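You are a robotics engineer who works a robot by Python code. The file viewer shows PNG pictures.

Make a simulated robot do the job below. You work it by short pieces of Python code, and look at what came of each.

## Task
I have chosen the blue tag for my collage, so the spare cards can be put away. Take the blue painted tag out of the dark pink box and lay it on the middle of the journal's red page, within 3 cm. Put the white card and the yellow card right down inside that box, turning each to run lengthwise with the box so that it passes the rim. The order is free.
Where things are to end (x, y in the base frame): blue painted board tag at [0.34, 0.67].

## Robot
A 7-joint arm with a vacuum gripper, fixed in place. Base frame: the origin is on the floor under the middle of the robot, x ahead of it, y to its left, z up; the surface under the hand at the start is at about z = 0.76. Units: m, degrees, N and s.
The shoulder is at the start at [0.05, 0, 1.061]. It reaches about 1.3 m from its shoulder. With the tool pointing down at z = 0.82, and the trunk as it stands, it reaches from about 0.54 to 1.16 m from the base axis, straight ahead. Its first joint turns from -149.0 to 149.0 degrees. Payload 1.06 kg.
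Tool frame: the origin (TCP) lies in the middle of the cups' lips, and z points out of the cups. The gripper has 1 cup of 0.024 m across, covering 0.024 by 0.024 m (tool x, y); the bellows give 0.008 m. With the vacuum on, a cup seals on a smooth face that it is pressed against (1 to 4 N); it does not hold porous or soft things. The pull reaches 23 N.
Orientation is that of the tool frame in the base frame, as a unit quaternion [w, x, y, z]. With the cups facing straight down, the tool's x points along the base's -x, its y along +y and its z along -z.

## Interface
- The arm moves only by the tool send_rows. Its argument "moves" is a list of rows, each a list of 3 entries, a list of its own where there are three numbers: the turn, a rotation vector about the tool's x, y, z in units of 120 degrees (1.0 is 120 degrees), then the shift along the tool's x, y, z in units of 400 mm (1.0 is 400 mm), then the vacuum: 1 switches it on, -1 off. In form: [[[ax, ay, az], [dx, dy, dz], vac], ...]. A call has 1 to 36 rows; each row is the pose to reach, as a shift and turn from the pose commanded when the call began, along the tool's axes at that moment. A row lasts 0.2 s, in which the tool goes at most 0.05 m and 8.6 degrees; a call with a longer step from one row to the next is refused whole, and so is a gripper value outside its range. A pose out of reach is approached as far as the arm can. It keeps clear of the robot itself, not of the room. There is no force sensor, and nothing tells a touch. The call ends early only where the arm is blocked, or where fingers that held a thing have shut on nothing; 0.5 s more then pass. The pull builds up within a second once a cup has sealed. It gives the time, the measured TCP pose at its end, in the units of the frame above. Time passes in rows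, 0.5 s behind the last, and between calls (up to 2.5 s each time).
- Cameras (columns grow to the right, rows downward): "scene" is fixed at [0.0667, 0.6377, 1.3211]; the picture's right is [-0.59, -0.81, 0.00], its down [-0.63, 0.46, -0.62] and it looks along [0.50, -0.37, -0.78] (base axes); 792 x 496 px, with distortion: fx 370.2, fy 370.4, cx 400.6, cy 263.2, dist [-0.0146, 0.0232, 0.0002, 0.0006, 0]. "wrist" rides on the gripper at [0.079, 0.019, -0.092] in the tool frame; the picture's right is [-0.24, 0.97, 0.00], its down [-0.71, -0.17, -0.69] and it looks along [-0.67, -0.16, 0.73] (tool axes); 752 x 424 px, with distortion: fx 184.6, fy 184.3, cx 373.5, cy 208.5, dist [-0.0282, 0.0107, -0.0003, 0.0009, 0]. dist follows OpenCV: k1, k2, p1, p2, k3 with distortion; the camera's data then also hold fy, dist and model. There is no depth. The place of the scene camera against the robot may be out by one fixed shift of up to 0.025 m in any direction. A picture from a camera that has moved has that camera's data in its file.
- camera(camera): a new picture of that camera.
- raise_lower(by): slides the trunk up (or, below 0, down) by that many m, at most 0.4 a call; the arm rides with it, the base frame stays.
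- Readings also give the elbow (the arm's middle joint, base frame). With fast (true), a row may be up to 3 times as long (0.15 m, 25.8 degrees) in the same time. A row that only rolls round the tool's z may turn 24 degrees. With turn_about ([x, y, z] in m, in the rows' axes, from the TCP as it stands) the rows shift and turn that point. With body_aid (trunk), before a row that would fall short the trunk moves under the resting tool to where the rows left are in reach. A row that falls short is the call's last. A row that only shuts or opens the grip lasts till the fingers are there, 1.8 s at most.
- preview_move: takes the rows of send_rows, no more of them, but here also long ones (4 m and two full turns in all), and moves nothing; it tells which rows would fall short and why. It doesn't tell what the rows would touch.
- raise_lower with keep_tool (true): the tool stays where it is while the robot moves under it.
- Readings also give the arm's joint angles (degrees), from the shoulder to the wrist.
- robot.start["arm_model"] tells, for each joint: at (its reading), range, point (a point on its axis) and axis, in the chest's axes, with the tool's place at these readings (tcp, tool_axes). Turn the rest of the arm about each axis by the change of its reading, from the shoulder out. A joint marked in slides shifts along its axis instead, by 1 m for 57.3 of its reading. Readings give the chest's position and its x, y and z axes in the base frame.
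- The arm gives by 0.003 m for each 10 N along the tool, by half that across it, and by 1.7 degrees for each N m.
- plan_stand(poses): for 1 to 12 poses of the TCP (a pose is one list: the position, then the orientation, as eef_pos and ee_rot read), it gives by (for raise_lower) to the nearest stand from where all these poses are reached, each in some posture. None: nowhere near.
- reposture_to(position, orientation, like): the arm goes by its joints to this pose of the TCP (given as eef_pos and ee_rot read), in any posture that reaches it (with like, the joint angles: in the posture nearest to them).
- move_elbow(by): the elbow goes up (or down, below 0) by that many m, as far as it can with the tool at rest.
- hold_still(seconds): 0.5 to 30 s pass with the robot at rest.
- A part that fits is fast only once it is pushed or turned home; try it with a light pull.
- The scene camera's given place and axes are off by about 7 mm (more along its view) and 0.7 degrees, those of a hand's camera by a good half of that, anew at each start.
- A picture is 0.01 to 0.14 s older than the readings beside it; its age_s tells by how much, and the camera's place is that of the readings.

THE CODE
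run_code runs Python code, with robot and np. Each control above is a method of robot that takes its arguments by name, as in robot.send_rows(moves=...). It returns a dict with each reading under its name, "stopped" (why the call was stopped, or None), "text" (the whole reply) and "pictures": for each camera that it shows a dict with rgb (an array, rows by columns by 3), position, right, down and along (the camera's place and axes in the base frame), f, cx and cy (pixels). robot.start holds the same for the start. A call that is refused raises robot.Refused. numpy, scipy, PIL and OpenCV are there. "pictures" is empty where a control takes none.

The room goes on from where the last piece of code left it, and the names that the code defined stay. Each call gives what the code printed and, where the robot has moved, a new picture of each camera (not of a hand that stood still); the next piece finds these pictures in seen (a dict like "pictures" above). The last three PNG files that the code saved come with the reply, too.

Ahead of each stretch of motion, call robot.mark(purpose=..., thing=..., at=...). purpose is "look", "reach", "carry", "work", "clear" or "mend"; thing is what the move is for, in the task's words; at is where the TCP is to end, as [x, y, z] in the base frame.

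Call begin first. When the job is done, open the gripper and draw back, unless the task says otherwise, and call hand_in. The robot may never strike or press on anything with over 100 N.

Request:
begin()

```text
The code runs in /workdir/runs/start0.
t: 0.0
eef_pos: [0.3201, 0.6417, 1.1238]
ee_rot: [0.001, 0.001, 1.0, 0.0]
joint angles: [-67.1, 110.2, 7.9, 7.2, 0.0, -110.2, 67.1]
elbow: [0.2828, 0.5545, 1.2812]
trunk travel left (down, up): [-0.556, 0.154]
chest position: [0.0005, 0.0005, 1.0597]
chest axes: [[1.0, 0.0, 0.0], [0.0, 1.0, -0.0002], [0.0, 0.0002, 1.0]]
at 0 s; pictures: scene, wrist
```

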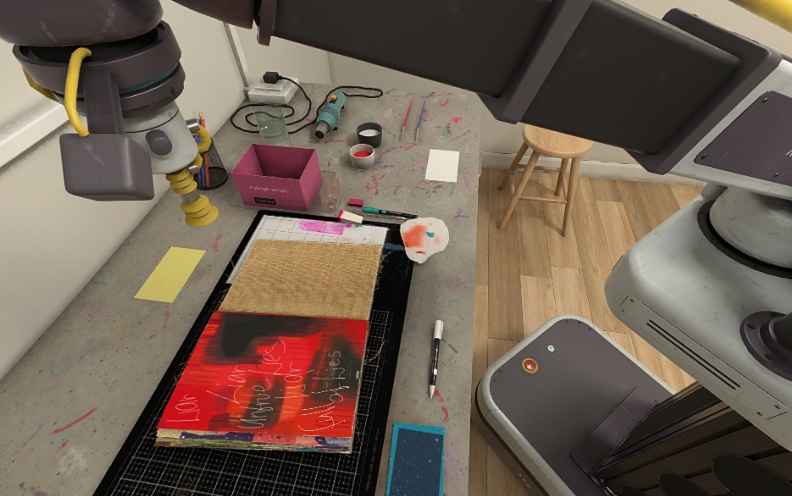

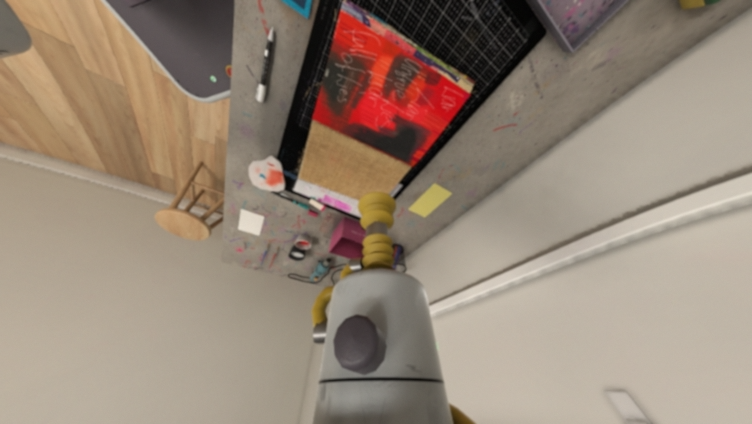

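```python
import numpy as np, cv2
from PIL import Image
s=robot.start
for k,v in s.items():
    if k!='pictures': print(k, v)
for c,p in s['pictures'].items():
    print(c,{k:v for k,v in p.items() if k!='rgb'})
def crop(p,x0,y0,x1,y1,sc,name):
    im=Image.fromarray(p['rgb']).crop((x0,y0,x1,y1)).resize(((x1-x0)*sc,(y1-y0)*sc),Image.BICUBIC); im.save(name)
crop(s['pictures']['scene'],200,100,480,270,5,'a.png')
crop(s['pictures']['scene'],0,0,792,496,2,'b.png')
crop(s['pictures']['wrist'],210,130,480,300,5,'c.png')
```

```text
stopped None
text t: 0.0
eef_pos: [0.3201, 0.6417, 1.1238]
ee_rot: [0.001, 0.001, 1.0, 0.0]
joint angles: [-67.1, 110.2, 7.9, 7.2, 0.0, -110.2, 67.1]
elbow: [0.2828, 0.5545, 1.2812]
trunk travel left (down, up): [-0.556, 0.154]
chest position: [0.0005, 0.0005, 1.0597]
chest axes: [[1.0, 0.0, 0.0], [0.0, 1.0, -0.0002], [0.0, 0.0002, 1.0]]
t 0.0
eef_pos [0.3201, 0.6417, 1.1238]
ee_rot [0.001, 0.001, 1.0, 0.0]
joint angles [-67.1, 110.2, 7.9, 7.2, 0.0, -110.2, 67.1]
elbow [0.2828, 0.5545, 1.2812]
trunk travel left (down, up) [-0.556, 0.154]
chest position [0.0005, 0.0005, 1.0597]
chest axes [[1.0, 0.0, 0.0], [0.0, 1.0, -0.0002], [0.0, 0.0002, 1.0]]
arm_model {'at': [-67.14, 110.2, 7.9, 7.15, 0.0, -110.2, 67.14], 'range': [[-147.0, 147.0], [38.0, 138.0], [0.0, 18.0], [0.0, 18.0], [-164.0, 164.0], [-115.0, 115.0], [-172.0, 172.0]], 'point': [[0.05, -0.0002, -0.1299], [0.05, -0.0002, 0.0001], [0.2315, 0.4303, 0.172], [0.2843, 0.5556, 0.2221], [0.2843, 0.5556, 0.2221], [0.3208, 0.642, 0.2566], [0.3208, 0.6421, 0.1916]], 'axis': [[0.0, 0.0002, -1.0], [0.9215, -0.3885, -0.0001], [0.3646, 0.8647, 0.3454], [0.3646, 0.8647, 0.3454], [0.3646, 0.8647, 0.3454], [0.9215, -0.3885, -0.0001], [0.0, 0.0001, -1.0]], 'slides': [False, False, True, True, False, False, False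], 'tcp': [0.3208, 0.6421, 0.0636], 'tool_axes': [[-1.0, 0.0, 0.0], [0.0, 1.0, 0.0001], [0.0, 0.0001, -1.0]]}
scene {'position': array([0.0667, 0.6377, 1.3211]), 'right': array([-0.5909, -0.8067,  0.    ]), 'down': array([-0.6306,  0.4619, -0.6237]), 'along': array([ 0.5032, -0.3685, -0.7817]), 'f': 370.2, 'cx': 400.6, 'cy': 263.2, 'fy': 370.4, 'dist': array([-0.0146,  0.0232,  0.0002,  0.0006,  0.    ]), 'model': 'radial', 'age_s': 0.109}
wrist {'position': array([0.2416, 0.6617, 1.2175]), 'right': array([ 2.355e-01,  9.719e-01, -4.000e-04]), 'down': array([ 0.7077, -0.1712,  0.6854]), 'along': array([ 0.6661, -0.1616, -0.7281]), 'f': 184.6, 'cx': 373.5, 'cy': 208.5, 'fy': 184.3, 'dist': array([-0.0282,  0.0107, -0.0003,  0.0009,  0.    ]), 'model': 'radial', 'age_s': 0.101}
at 0 s; pictures: a.png, b.png, c.png
```

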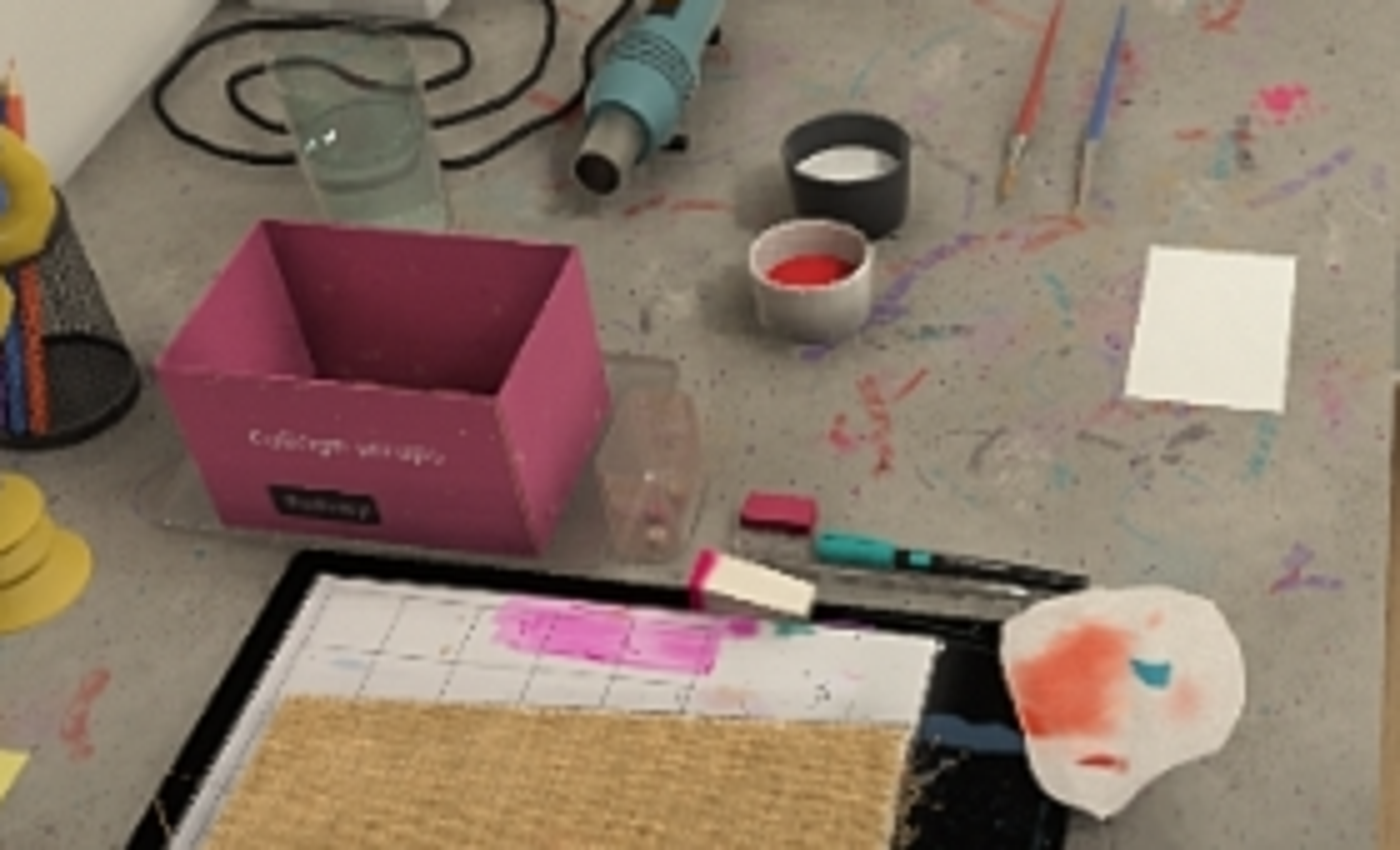

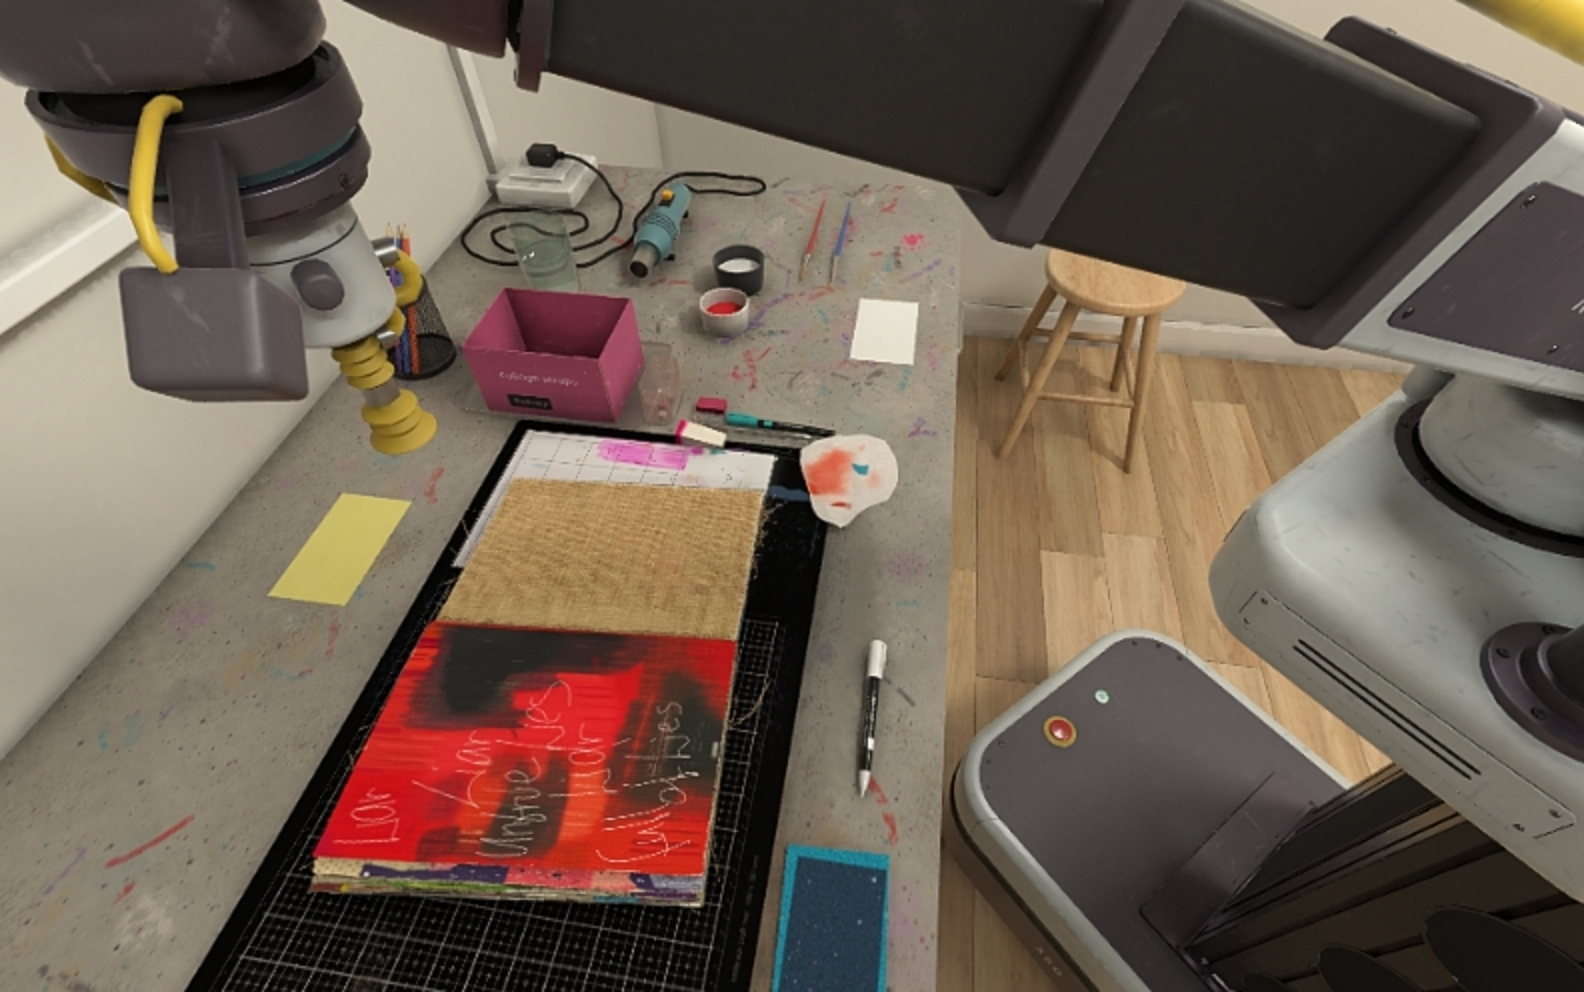

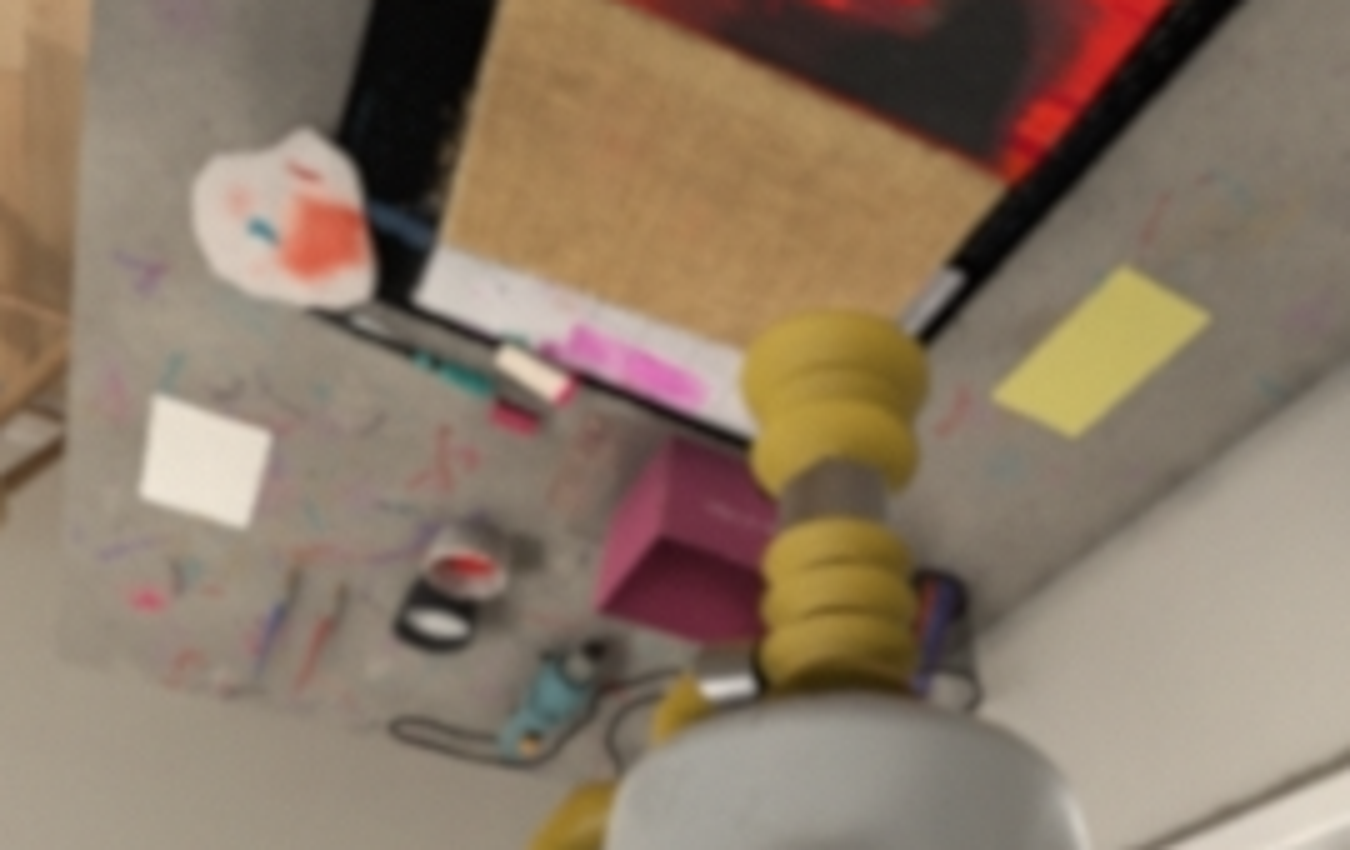

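```python
from scipy.spatial.transform import Rotation as Rot
S0=s['pictures']['scene']; W0=s['pictures']['wrist']
def Kof(p): return np.array([[p['f'],0,p['cx']],[0,p['fy'],p['cy']],[0,0,1.]])
def Rof(p): return np.stack([p['right'],p['down'],p['along']],1)
def ray(p,uv):
    n=cv2.undistortPoints(np.array([[uv]],float),Kof(p),np.array(p['dist']))[0,0]
    d=Rof(p)@np.array([n[0],n[1],1.]); return np.array(p['position']),d/np.linalg.norm(d)
def onz(p,uv,z):
    o,d=ray(p,uv); return o+d*(z-o[2])/d[2]
def proj(p,X):
    X=np.atleast_2d(X).astype(float); c=(X-p['position'])@np.linalg.inv(Rof(p)).T
    return cv2.projectPoints(c,np.zeros(3),np.zeros(3),Kof(p),np.array(p['dist']))[0][:,0]
def tri(obs):
    A=np.zeros((3,3));b=np.zeros(3);rs=[]
    for p,uv in obs:
        o,d=ray(p,uv);M=np.eye(3)-np.outer(d,d);A+=M;b+=M@o;rs.append((o,M))
    X=np.linalg.solve(A,b); return X,[round(float(np.linalg.norm(M@(X-o))),4) for o,M in rs]
np.set_printoptions(precision=4,suppress=True)
def ca(u,v): return (200+u/5-.5,100+v/5-.5)
def cb(u,v): return (u/2-.5,v/2-.5)
def cc(u,v): return (210+u/5-.5,130+v/5-.5)
pairs={'w1':(ca(1125,396),cc(272,435)),'w2':(ca(1283,412),cc(156,393)),'w3':(ca(1297,256),cc(139,495)),'w4':(ca(1152,245),cc(246,529)),
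'y1':(cb(342,492),cc(1075,438)),'y2':(cb(412,501),cc(991,399)),'y3':(cb(344,605),cc(1125,265)),'y4':(cb(268,596),cc(1212,317)),
'rimNR':(ca(497,399),cc(661,541)),'rimFR':(ca(577,245),cc(595,609)),'botNR':(ca(537,556),cc(674,438)),'redfl':(cb(432,621),cc(1008,185)),'paper':(ca(942,640),cc(413,297))}
for k,(a,b) in pairs.items(): print(k,*tri([(S0,a),(W0,b)]), onz(S0,a,.74),onz(W0,b,.74))
crop(W0,280,0,560,220,5,'c.png')
crop(S0,120,230,400,470,5,'a.png')
```

```text
w1 [0.5965 0.1804 0.7683] [0.0025, 0.0025] [0.6203 0.1595 0.74  ] [0.622  0.1469 0.74  ]
w2 [0.5416 0.1307 0.7704] [0.0021, 0.0021] [0.5653 0.105  0.74  ] [0.5643 0.0918 0.74  ]
w3 [0.623  0.0503 0.7765] [0.002, 0.002] [0.6575 0.0133 0.74  ] [ 0.6573 -0.0032  0.74  ]
w4 [0.6816 0.0956 0.7701] [0.0029, 0.0029] [0.7107 0.0691 0.74  ] [0.7154 0.0537 0.74  ]
y1 [0.7865 0.7299 0.7212] [0.0025, 0.0025] [0.7639 0.7246 0.74  ] [0.7659 0.7298 0.74  ]
y2 [0.7462 0.6728 0.7048] [0.0015, 0.0015] [0.7081 0.6694 0.74  ] [0.711  0.6734 0.74  ]
y3 [0.5874 0.7578 0.7733] [0.0031, 0.0031] [0.6181 0.7617 0.74  ] [0.6143 0.7685 0.74  ]
y4 [0.6406 0.81   0.7709] [0.0034, 0.0034] [0.6704 0.8161 0.74  ] [0.6705 0.824  0.74  ]
rimNR [0.6949 0.4424 0.8305] [0.0052, 0.0052] [0.8011 0.4096 0.74  ] [0.8105 0.3867 0.74  ]
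rimFR [0.751  0.3721 0.8415] [0.0015, 0.0015] [0.8927 0.317  0.74  ] [0.8915 0.2925 0.74  ]
botNR [0.6849 0.4457 0.7476] [0.003, 0.003] [0.6892 0.4453 0.74  ] [0.6957 0.4397 0.74  ]
redfl [0.503  0.6963 0.7992] [0.0012, 0.0012] [0.5526 0.7016 0.74  ] [0.5398 0.7026 0.74  ]
paper [0.5082 0.3464 0.7768] [0.0007, 0.0007] [0.5372 0.3274 0.74  ] [0.5312 0.3192 0.74  ]
at 0 s; pictures: c.png, a.png
```

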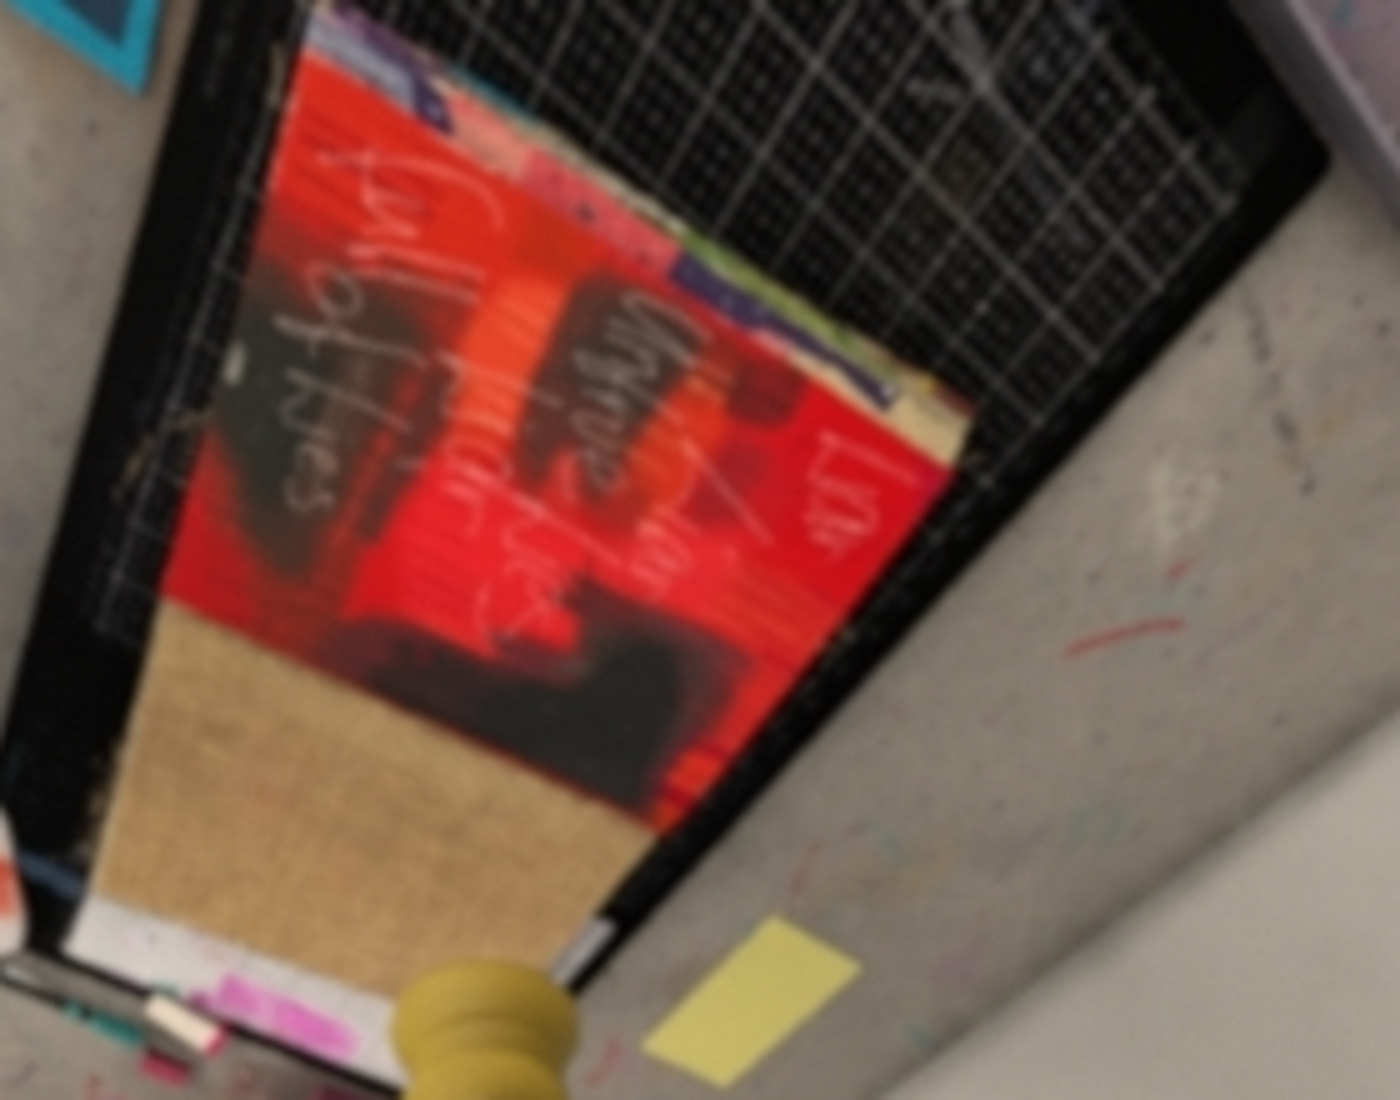

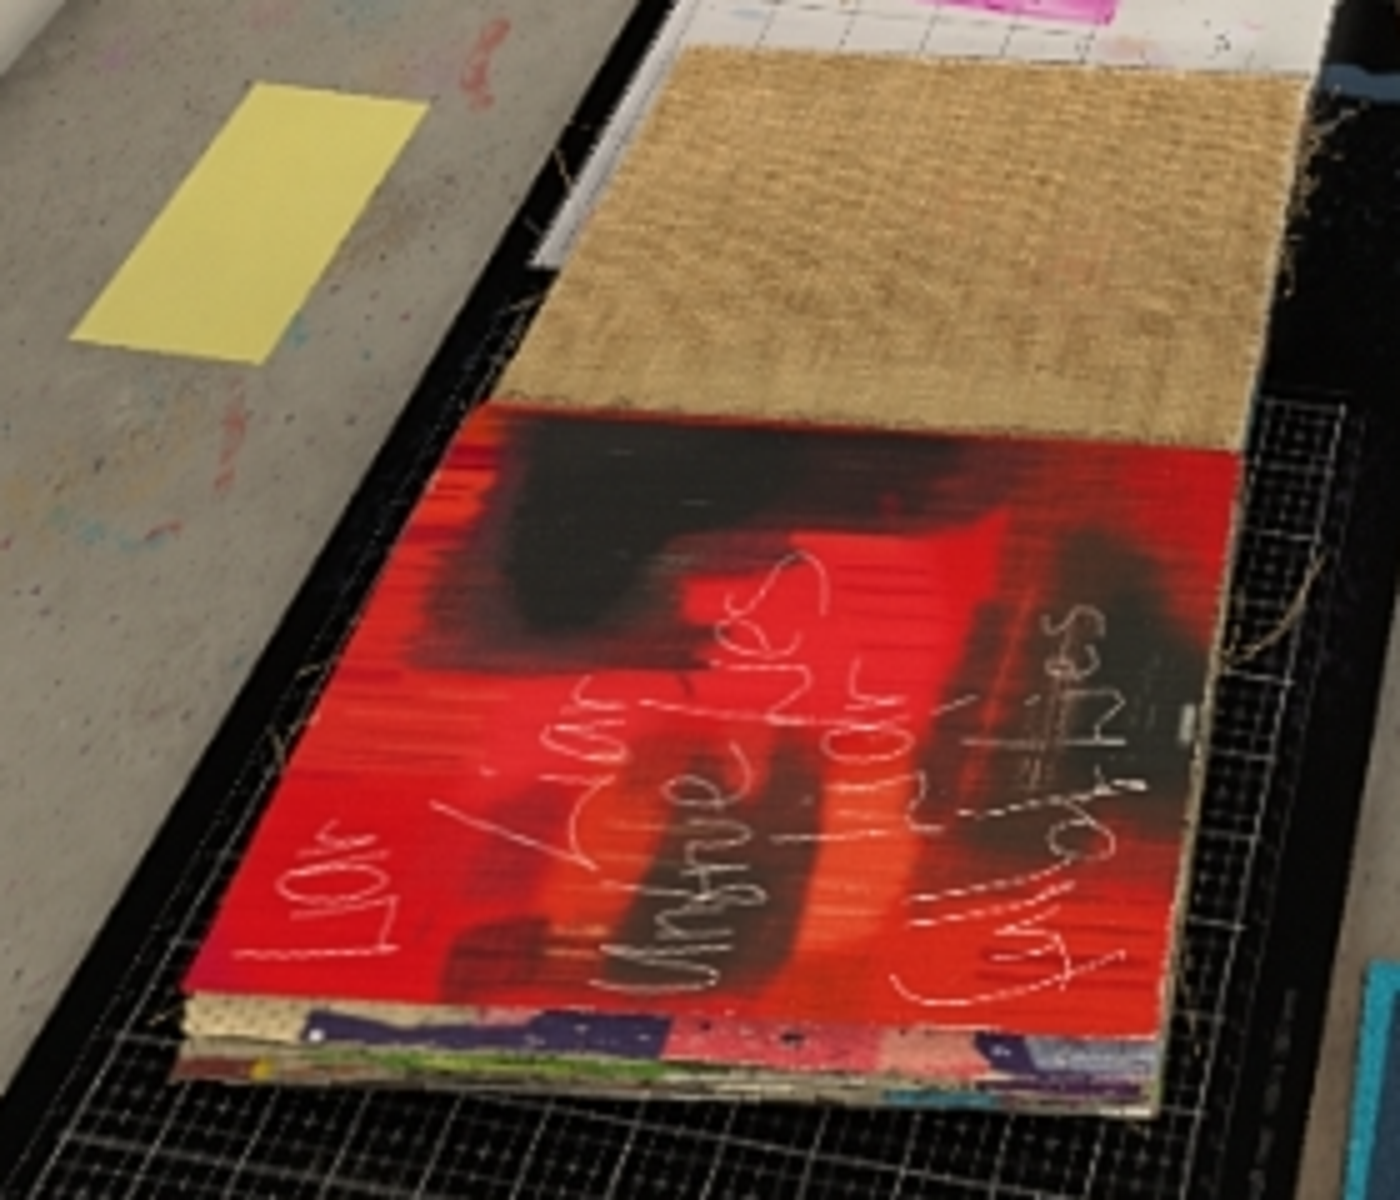

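```python
from scipy.optimize import least_squares
def boxpts(q,z0):
    cx,cy,a,L,Wd,H=q; u=np.array([np.cos(a),np.sin(a),0]); v=np.array([np.sin(a),-np.cos(a),0]); c=np.array([cx,cy,z0]); k=np.array([0,0,1.])
    d={}
    for n,su,sv in(('NL',1,-1),('NR',-1,-1),('FR',-1,1),('FL',1,1)):
        d['b'+n]=c+su*u*L/2+sv*v*Wd/2; d['r'+n]=d['b'+n]+k*H
    return d
ob={'rNL':ca(158,368),'rNR':ca(497,399),'rFR':ca(577,245),'rFL':ca(261,220),'bNL':ca(224,527),'bNR':ca(537,556),'bFR':ca(611,402)}
for z0 in(.74,.76):
    r=least_squares(lambda q:np.concatenate([proj(S0,boxpts(q,z0)[k])[0]-v for k,v in ob.items()]),[.76,.47,.8,.15,.1,.09]); print(z0,r.x,np.degrees(r.x[2]),r.fun)
def a2(u,v): return (120+u/5-.5,230+v/5-.5)
def c2(u,v): return (280+u/5-.5,0+v/5-.5)
red={'fl':(a2(482,403),c2(662,833)),'fr':(a2(1243,452),c2(160,597)),'nr':(a2(1158,1035),c2(303,47)),'nl':(a2(182,990),c2(956,470))}
for k,(a,b) in red.items(): print(k,*tri([(S0,a),(W0,b)]), onz(S0,a,.76),onz(W0,b,.76))
for z in(.76,.78): print(np.mean([onz(S0,a,z) for a,b in red.values()],0),np.mean([onz(W0,b,z) for a,b in red.values()],0))
tcp=np.array(s['eef_pos'])
im=cv2.resize(S0['rgb'][0:260,0:260],None,fx=4,fy=4,interpolation=cv2.INTER_CUBIC)
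for X in [tcp+[0,0,h] for h in np.arange(0,.16,.02)]+[W0['position']]:
    uv=(proj(S0,X)[0]+.5)*4; cv2.circle(im,tuple(uv.astype(int)),4,(0,255,0),-1)
Image.fromarray(im).save('a.png')
```

```text
0.74 [0.7799 0.4591 0.7908 0.1502 0.1113 0.0887] 45.30695990956717 [-0.2216  0.0354  0.1499  0.4339 -0.257   0.0955 -0.0114 -0.4539  0.3374
 -0.4641  0.5032  0.3235 -0.5323 -0.0295]
0.76 [0.7554 0.4652 0.7908 0.145  0.1075 0.0856] 45.30695975717726 [-0.2216  0.0354  0.1499  0.4339 -0.257   0.0955 -0.0114 -0.4539  0.3374
 -0.4641  0.5032  0.3235 -0.5323 -0.0295]
fl [0.5022 0.6971 0.7995] [0.0025, 0.0025] [0.5353 0.6989 0.76  ] [0.5266 0.7032 0.76  ]
fr [0.3329 0.5061 0.8116] [0.0002, 0.0002] [0.36   0.4926 0.76  ] [0.3444 0.4866 0.76  ]
nr [0.1997 0.6191 0.8217] [0.0018, 0.0018] [0.2165 0.6149 0.76  ] [0.1929 0.6145 0.76  ]
nl [0.3579 0.816  0.822 ] [0.0036, 0.0036] [0.3924 0.834  0.76  ] [0.3772 0.8446 0.76  ]
[0.3761 0.6601 0.76  ] [0.3603 0.6622 0.76  ]
[0.365  0.6593 0.78  ] [0.3551 0.6622 0.78  ]
at 0 s; pictures: a.png
```

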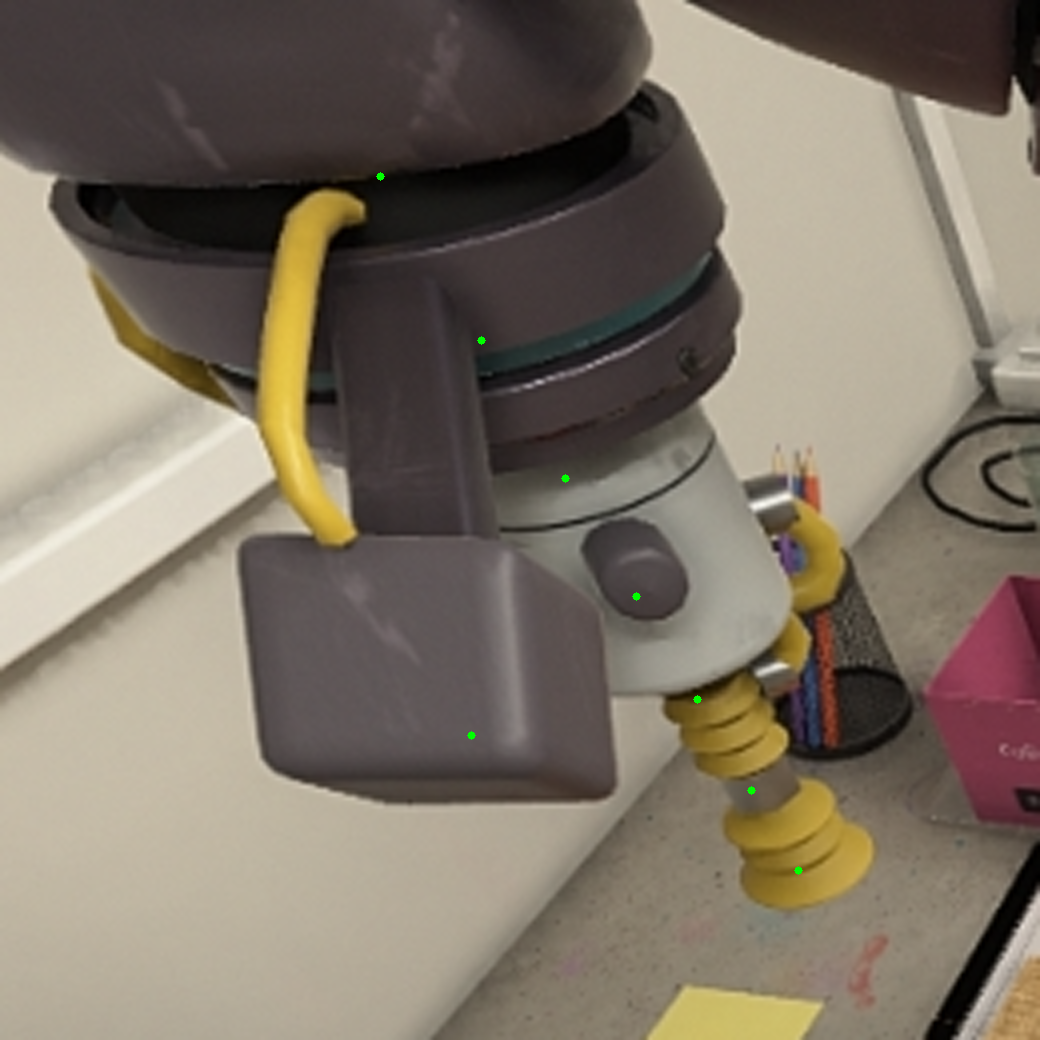

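```python
def Ryaw(y): return Rot.from_euler('z',y,degrees=True).as_matrix()@np.diag([-1.,1,-1])
def Rq(q): return Rot.from_quat([q[1],q[2],q[3],q[0]]).as_matrix()
cur={'p':np.array(s['eef_pos']),'yaw':0.,'R':Rq(s['ee_rot'])}
log=[]
def rows_for(path,vac):
    rows=[]
    for i,(p,y) in enumerate(path):
        rv=Rot.from_matrix(cur['R'].T@Ryaw(y)).as_rotvec(degrees=True)/120
        d=cur['R'].T@(np.array(p)-cur['p'])/.4
        rows.append([rv.tolist(),d.tolist(),int(vac[i] if hasattr(vac,'__len__') else vac)])
    return rows
def send(path,vac):
    r=robot.send_rows(moves=rows_for(path,vac))
    cur.update(p=np.array(path[-1][0],float),yaw=path[-1][1],R=Ryaw(path[-1][1]))
    print(r['text']); print('stopped',r['stopped'],'cmd',cur['p'],'rot err',Rot.from_matrix(Rq(r['ee_rot'])@cur['R'].T).as_rotvec(degrees=True))
    log.append(r); return r
def plan(ctrl,yaw1,yw=(0,1),vmax=.045,wmax=7.5,nmin=2):
    # Bezier from the present pose through control points, eased at both ends
    from scipy.special import comb
    P=np.array([cur['p']]+[np.array(c,float) for c in ctrl]); n=len(P)-1
    t=np.linspace(0,1,801); B=sum(comb(n,i)*(t**i*(1-t)**(n-i))[:,None]*P[i] for i in range(n+1))
    sl=np.r_[0,np.cumsum(np.linalg.norm(np.diff(B,axis=0),axis=1))]; f=np.clip((sl/sl[-1]-yw[0])/(yw[1]-yw[0]),0,1)
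    f=.5*f+.5*f*f*(3-2*f); Y=cur['yaw']+(yaw1-cur['yaw'])*f
    c=np.r_[0,np.cumsum(np.maximum(np.diff(sl)/vmax,abs(np.diff(Y))/wmax))]
    N=max(nmin,int(np.ceil(c[-1]+2)))
    w=np.minimum(1,np.minimum(np.arange(1,N+1),np.arange(N,0,-1))/3); cc_=np.cumsum(w)/w.sum()*c[-1]
    return [(np.array([np.interp(x,c,B[:,k]) for k in range(3)]),float(np.interp(x,c,Y))) for x in cc_]
goal=[.753,.462,.94]
path=plan([[.62,.515,1.06],goal],-31)
print(len(path),robot.preview_move(moves=rows_for(path,-1))['text'])
robot.mark(purpose='reach',thing='blue painted tag',at=goal)
r=send(path,-1)
```

```text
14 every row is in reach
t: 3.4
eef_pos: [0.7559, 0.4671, 0.9368]
ee_rot: [0.0, 0.266, 0.964, -0.001]
joint angles: [-33.5, 94.6, 10.9, 10.2, -0.1, -94.8, 64.4]
elbow: [0.6683, 0.4112, 1.121]
joints allow a turn about the tool's z of: [100.0, -230.0]
trunk travel left (down, up): [-0.556, 0.154]
chest position: [0.0005, 0.0004, 1.0598]
chest axes: [[1.0, 0.0, 0.0], [0.0, 1.0, -0.0001], [0.0, 0.0001, 1.0]]
stopped None cmd [0.753 0.462 0.94 ] rot err [-0.1104  0.0306  0.1481]
at 3 s; pictures: scene, wrist
```

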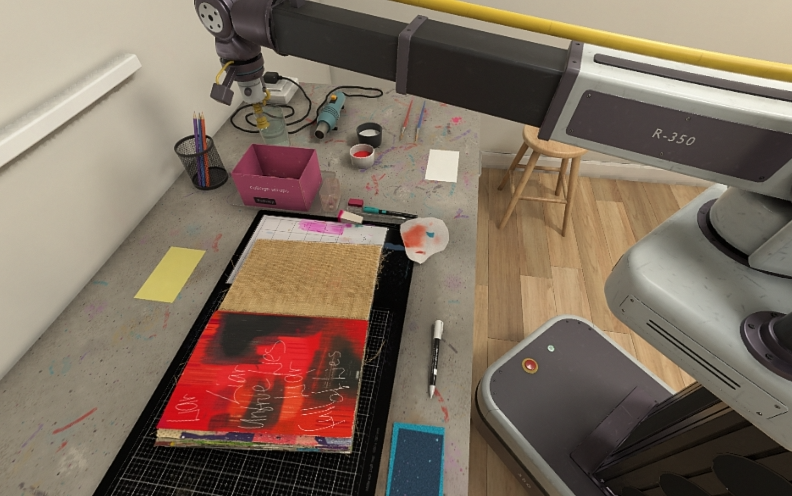

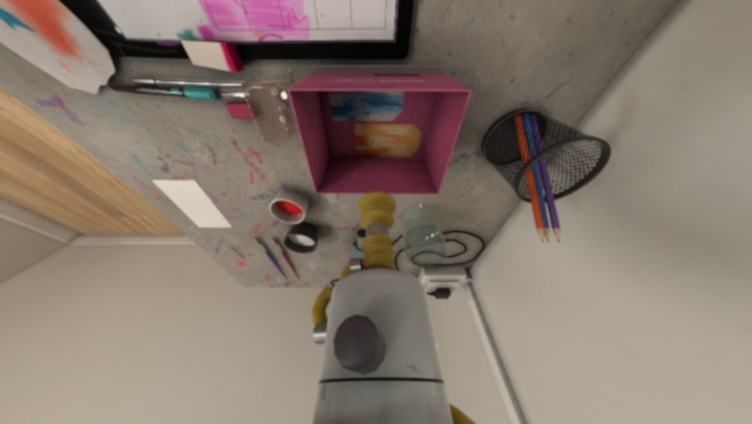

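```python
W1=seen['wrist']; S1=seen['scene']
print({k:v for k,v in W1.items() if k!='rgb'})
r=robot.camera(camera='wrist'); print(r['text']); W1b=r['pictures']['wrist']; print({k:v for k,v in W1b.items() if k!='rgb'})
crop(W1b,280,60,480,210,7,'a.png')
crop(W1b,80,20,340,260,5,'b.png')
crop(S1,180,0,340,220,5,'c.png')
```

```text
{'position': array([0.6962, 0.5242, 1.028 ]), 'right': array([ 0.7021,  0.7121, -0.0029]), 'down': array([ 0.5197, -0.5097,  0.6857]), 'along': array([ 0.4868, -0.4829, -0.7279]), 'f': 184.6, 'cx': 373.5, 'cy': 208.5, 'fy': 184.3, 'dist': array([-0.0282,  0.0107, -0.0003,  0.0009,  0.    ]), 'model': 'radial', 'age_s': 0.08}
taken
{'position': array([0.6962, 0.5242, 1.028 ]), 'right': array([ 0.7021,  0.7121, -0.0029]), 'down': array([ 0.5197, -0.5097,  0.6857]), 'along': array([ 0.4868, -0.4829, -0.7279]), 'f': 184.6, 'cx': 373.5, 'cy': 208.5, 'fy': 184.3, 'dist': array([-0.0282,  0.0107, -0.0003,  0.0009,  0.    ]), 'model': 'radial', 'age_s': 0.08}
at 3 s; pictures: a.png, b.png, c.png
```

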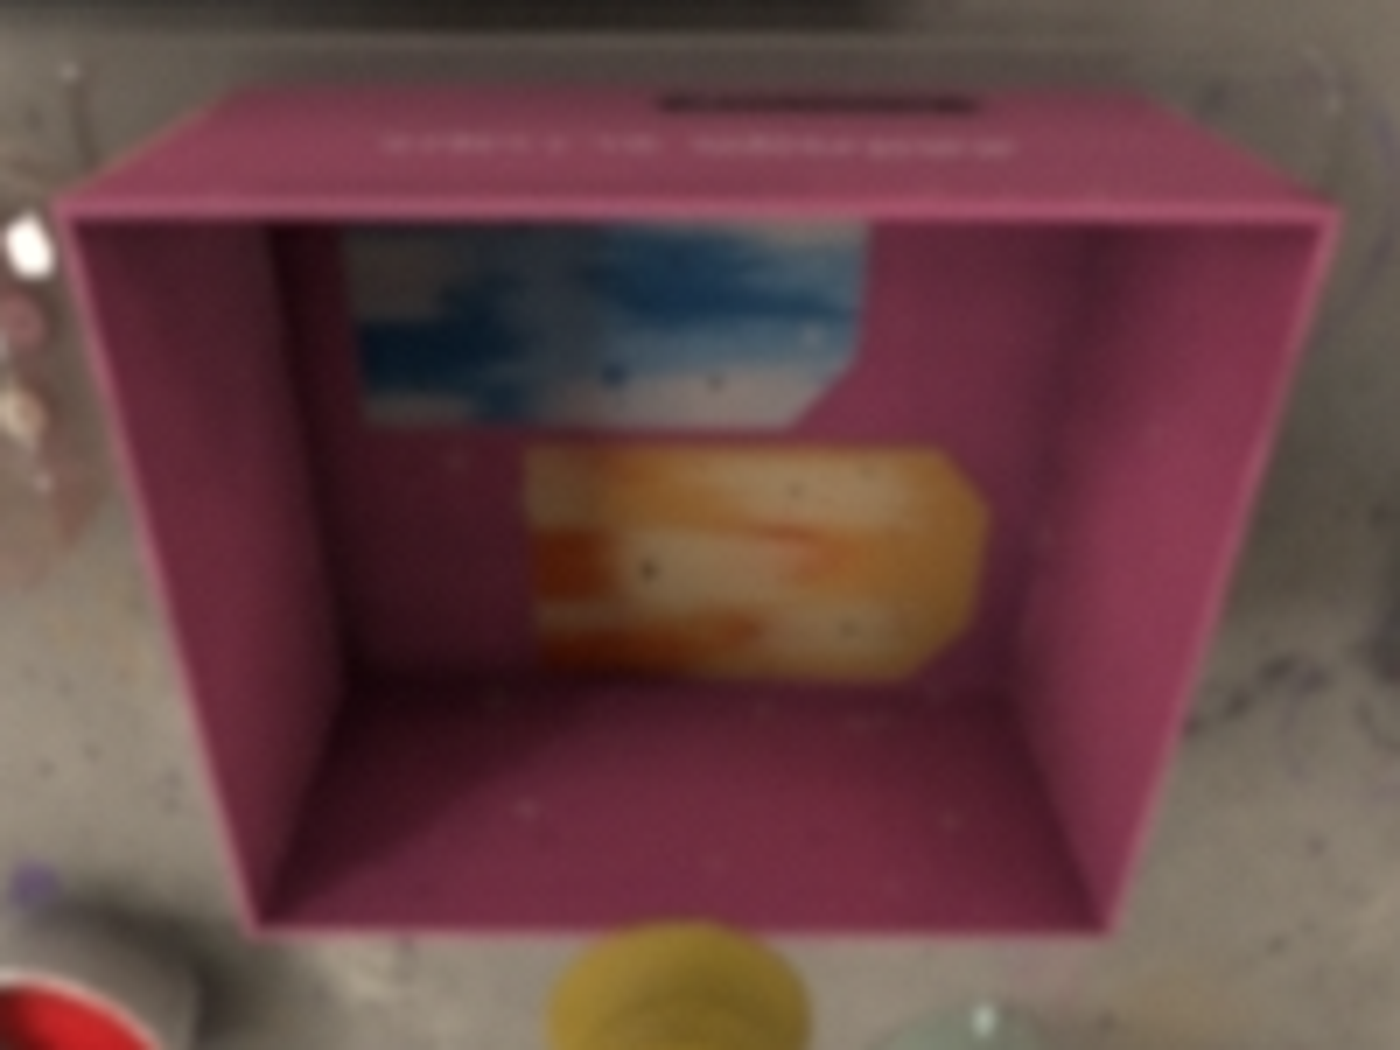

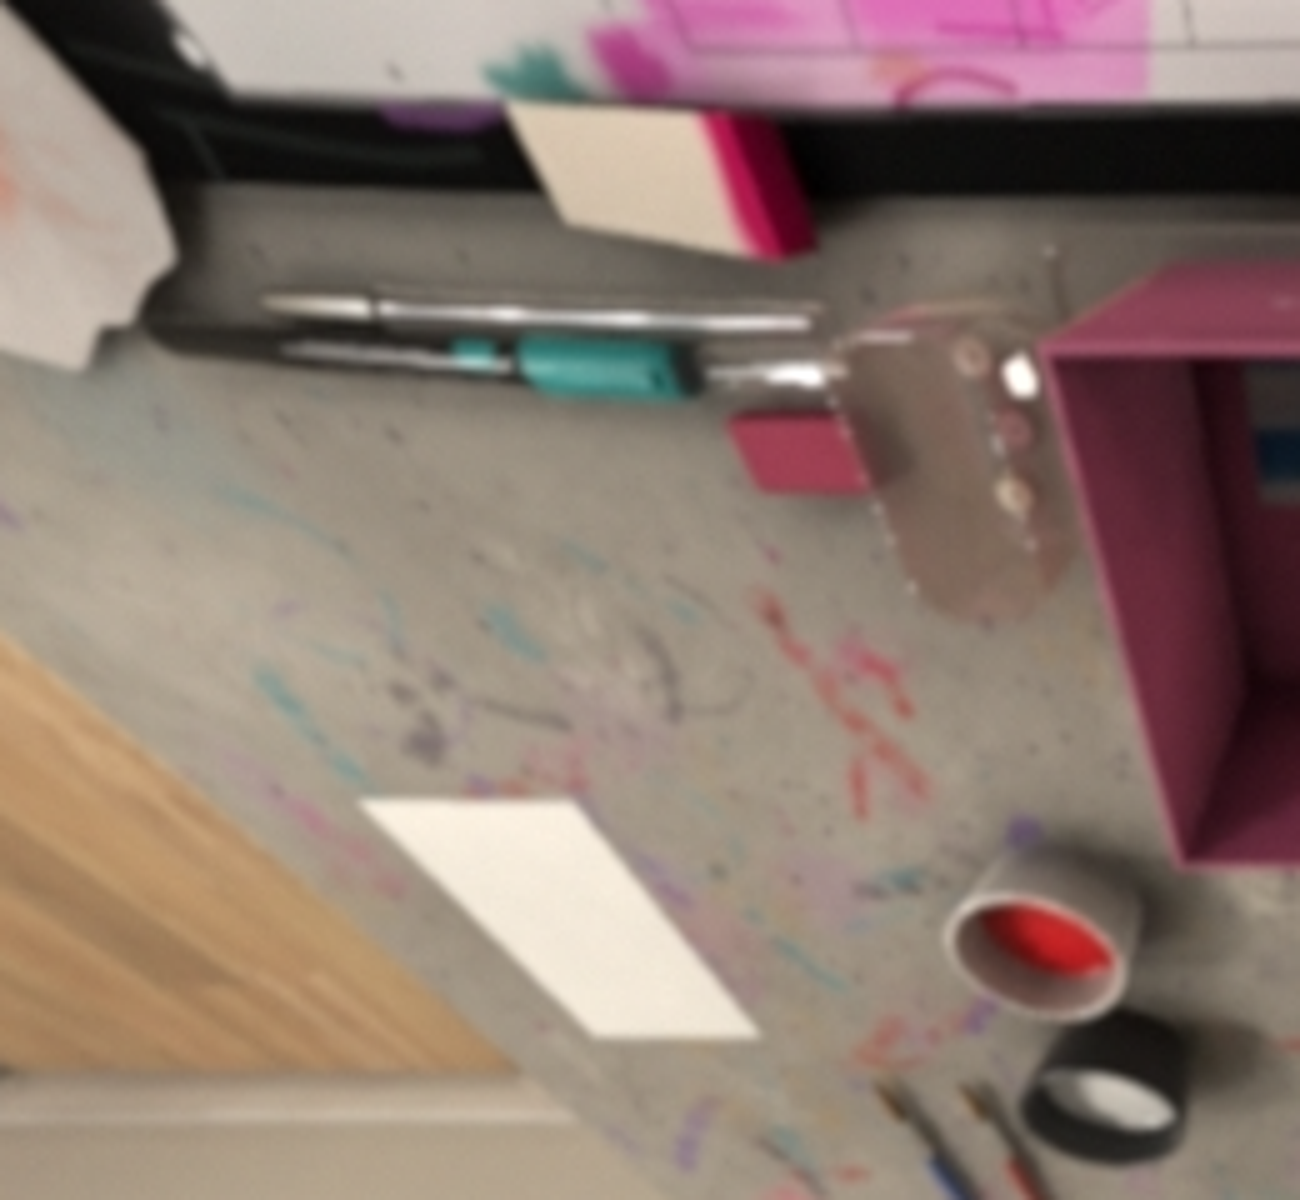

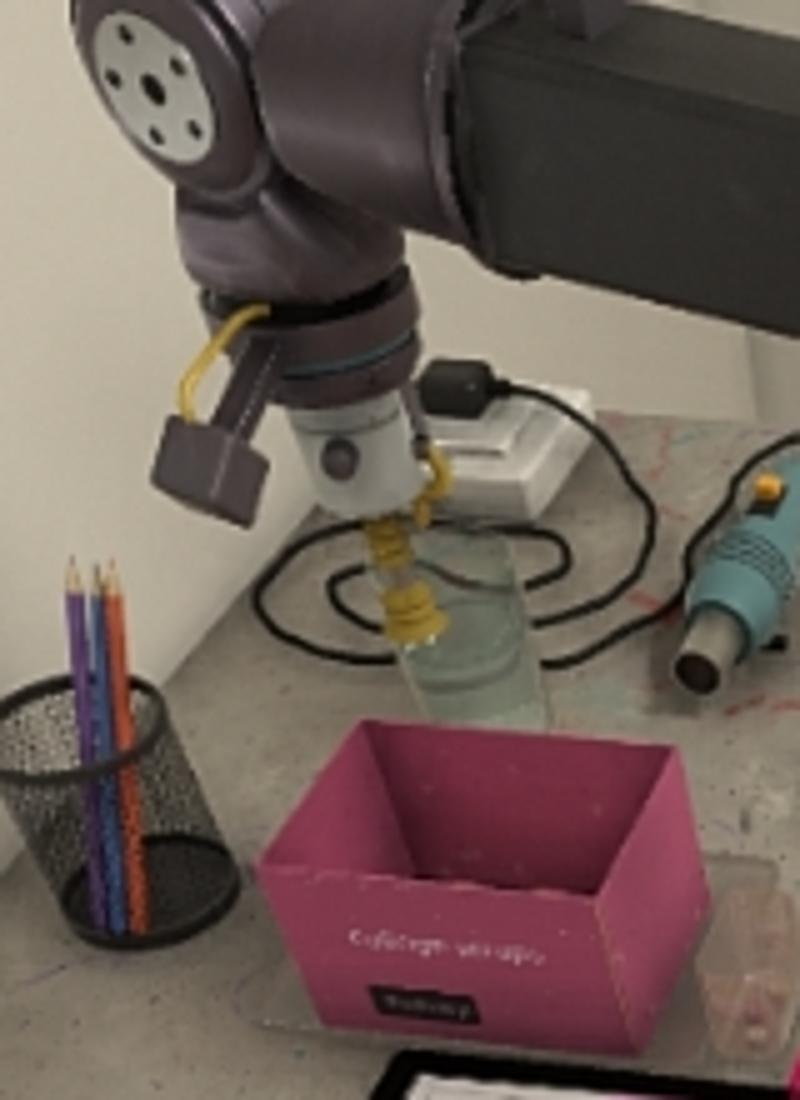

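```python
W1=W1b
def a3(u,v): return (280+u/7-.5,60+v/7-.5)
def b3(u,v): return (80+u/5-.5,20+v/5-.5)
def c3(u,v): return (180+u/5-.5,v/5-.5)
# mount of wrist camera in tool frame from given data
Rt0=Rq(s['ee_rot']); print(Rt0.T@(W0['position']-s['eef_pos']), Rt0.T@Rof(W0))
Rt1=Rq(log[0]['ee_rot']); print(Rt1.T@(W1['position']-log[0]['eef_pos']), Rt1.T@Rof(W1), log[0]['pictures'].keys())
crop(W1,340,180,420,290,10,'a.png'); crop(S0,175,185,230,235,16,'b.png'); crop(S1,245,95,285,140,20,'c.png')
```

```text
[ 0.0784  0.0198 -0.0939] [[-0.2336 -0.7094 -0.665 ]
 [ 0.9724 -0.1698 -0.1603]
 [ 0.0009 -0.684   0.7294]]
[ 0.0805  0.0182 -0.0913] [[-0.2376 -0.7079 -0.6652]
 [ 0.9714 -0.1724 -0.1635]
 [ 0.0012 -0.685   0.7286]] dict_keys([])
at 3 s; pictures: a.png, b.png, c.png
```

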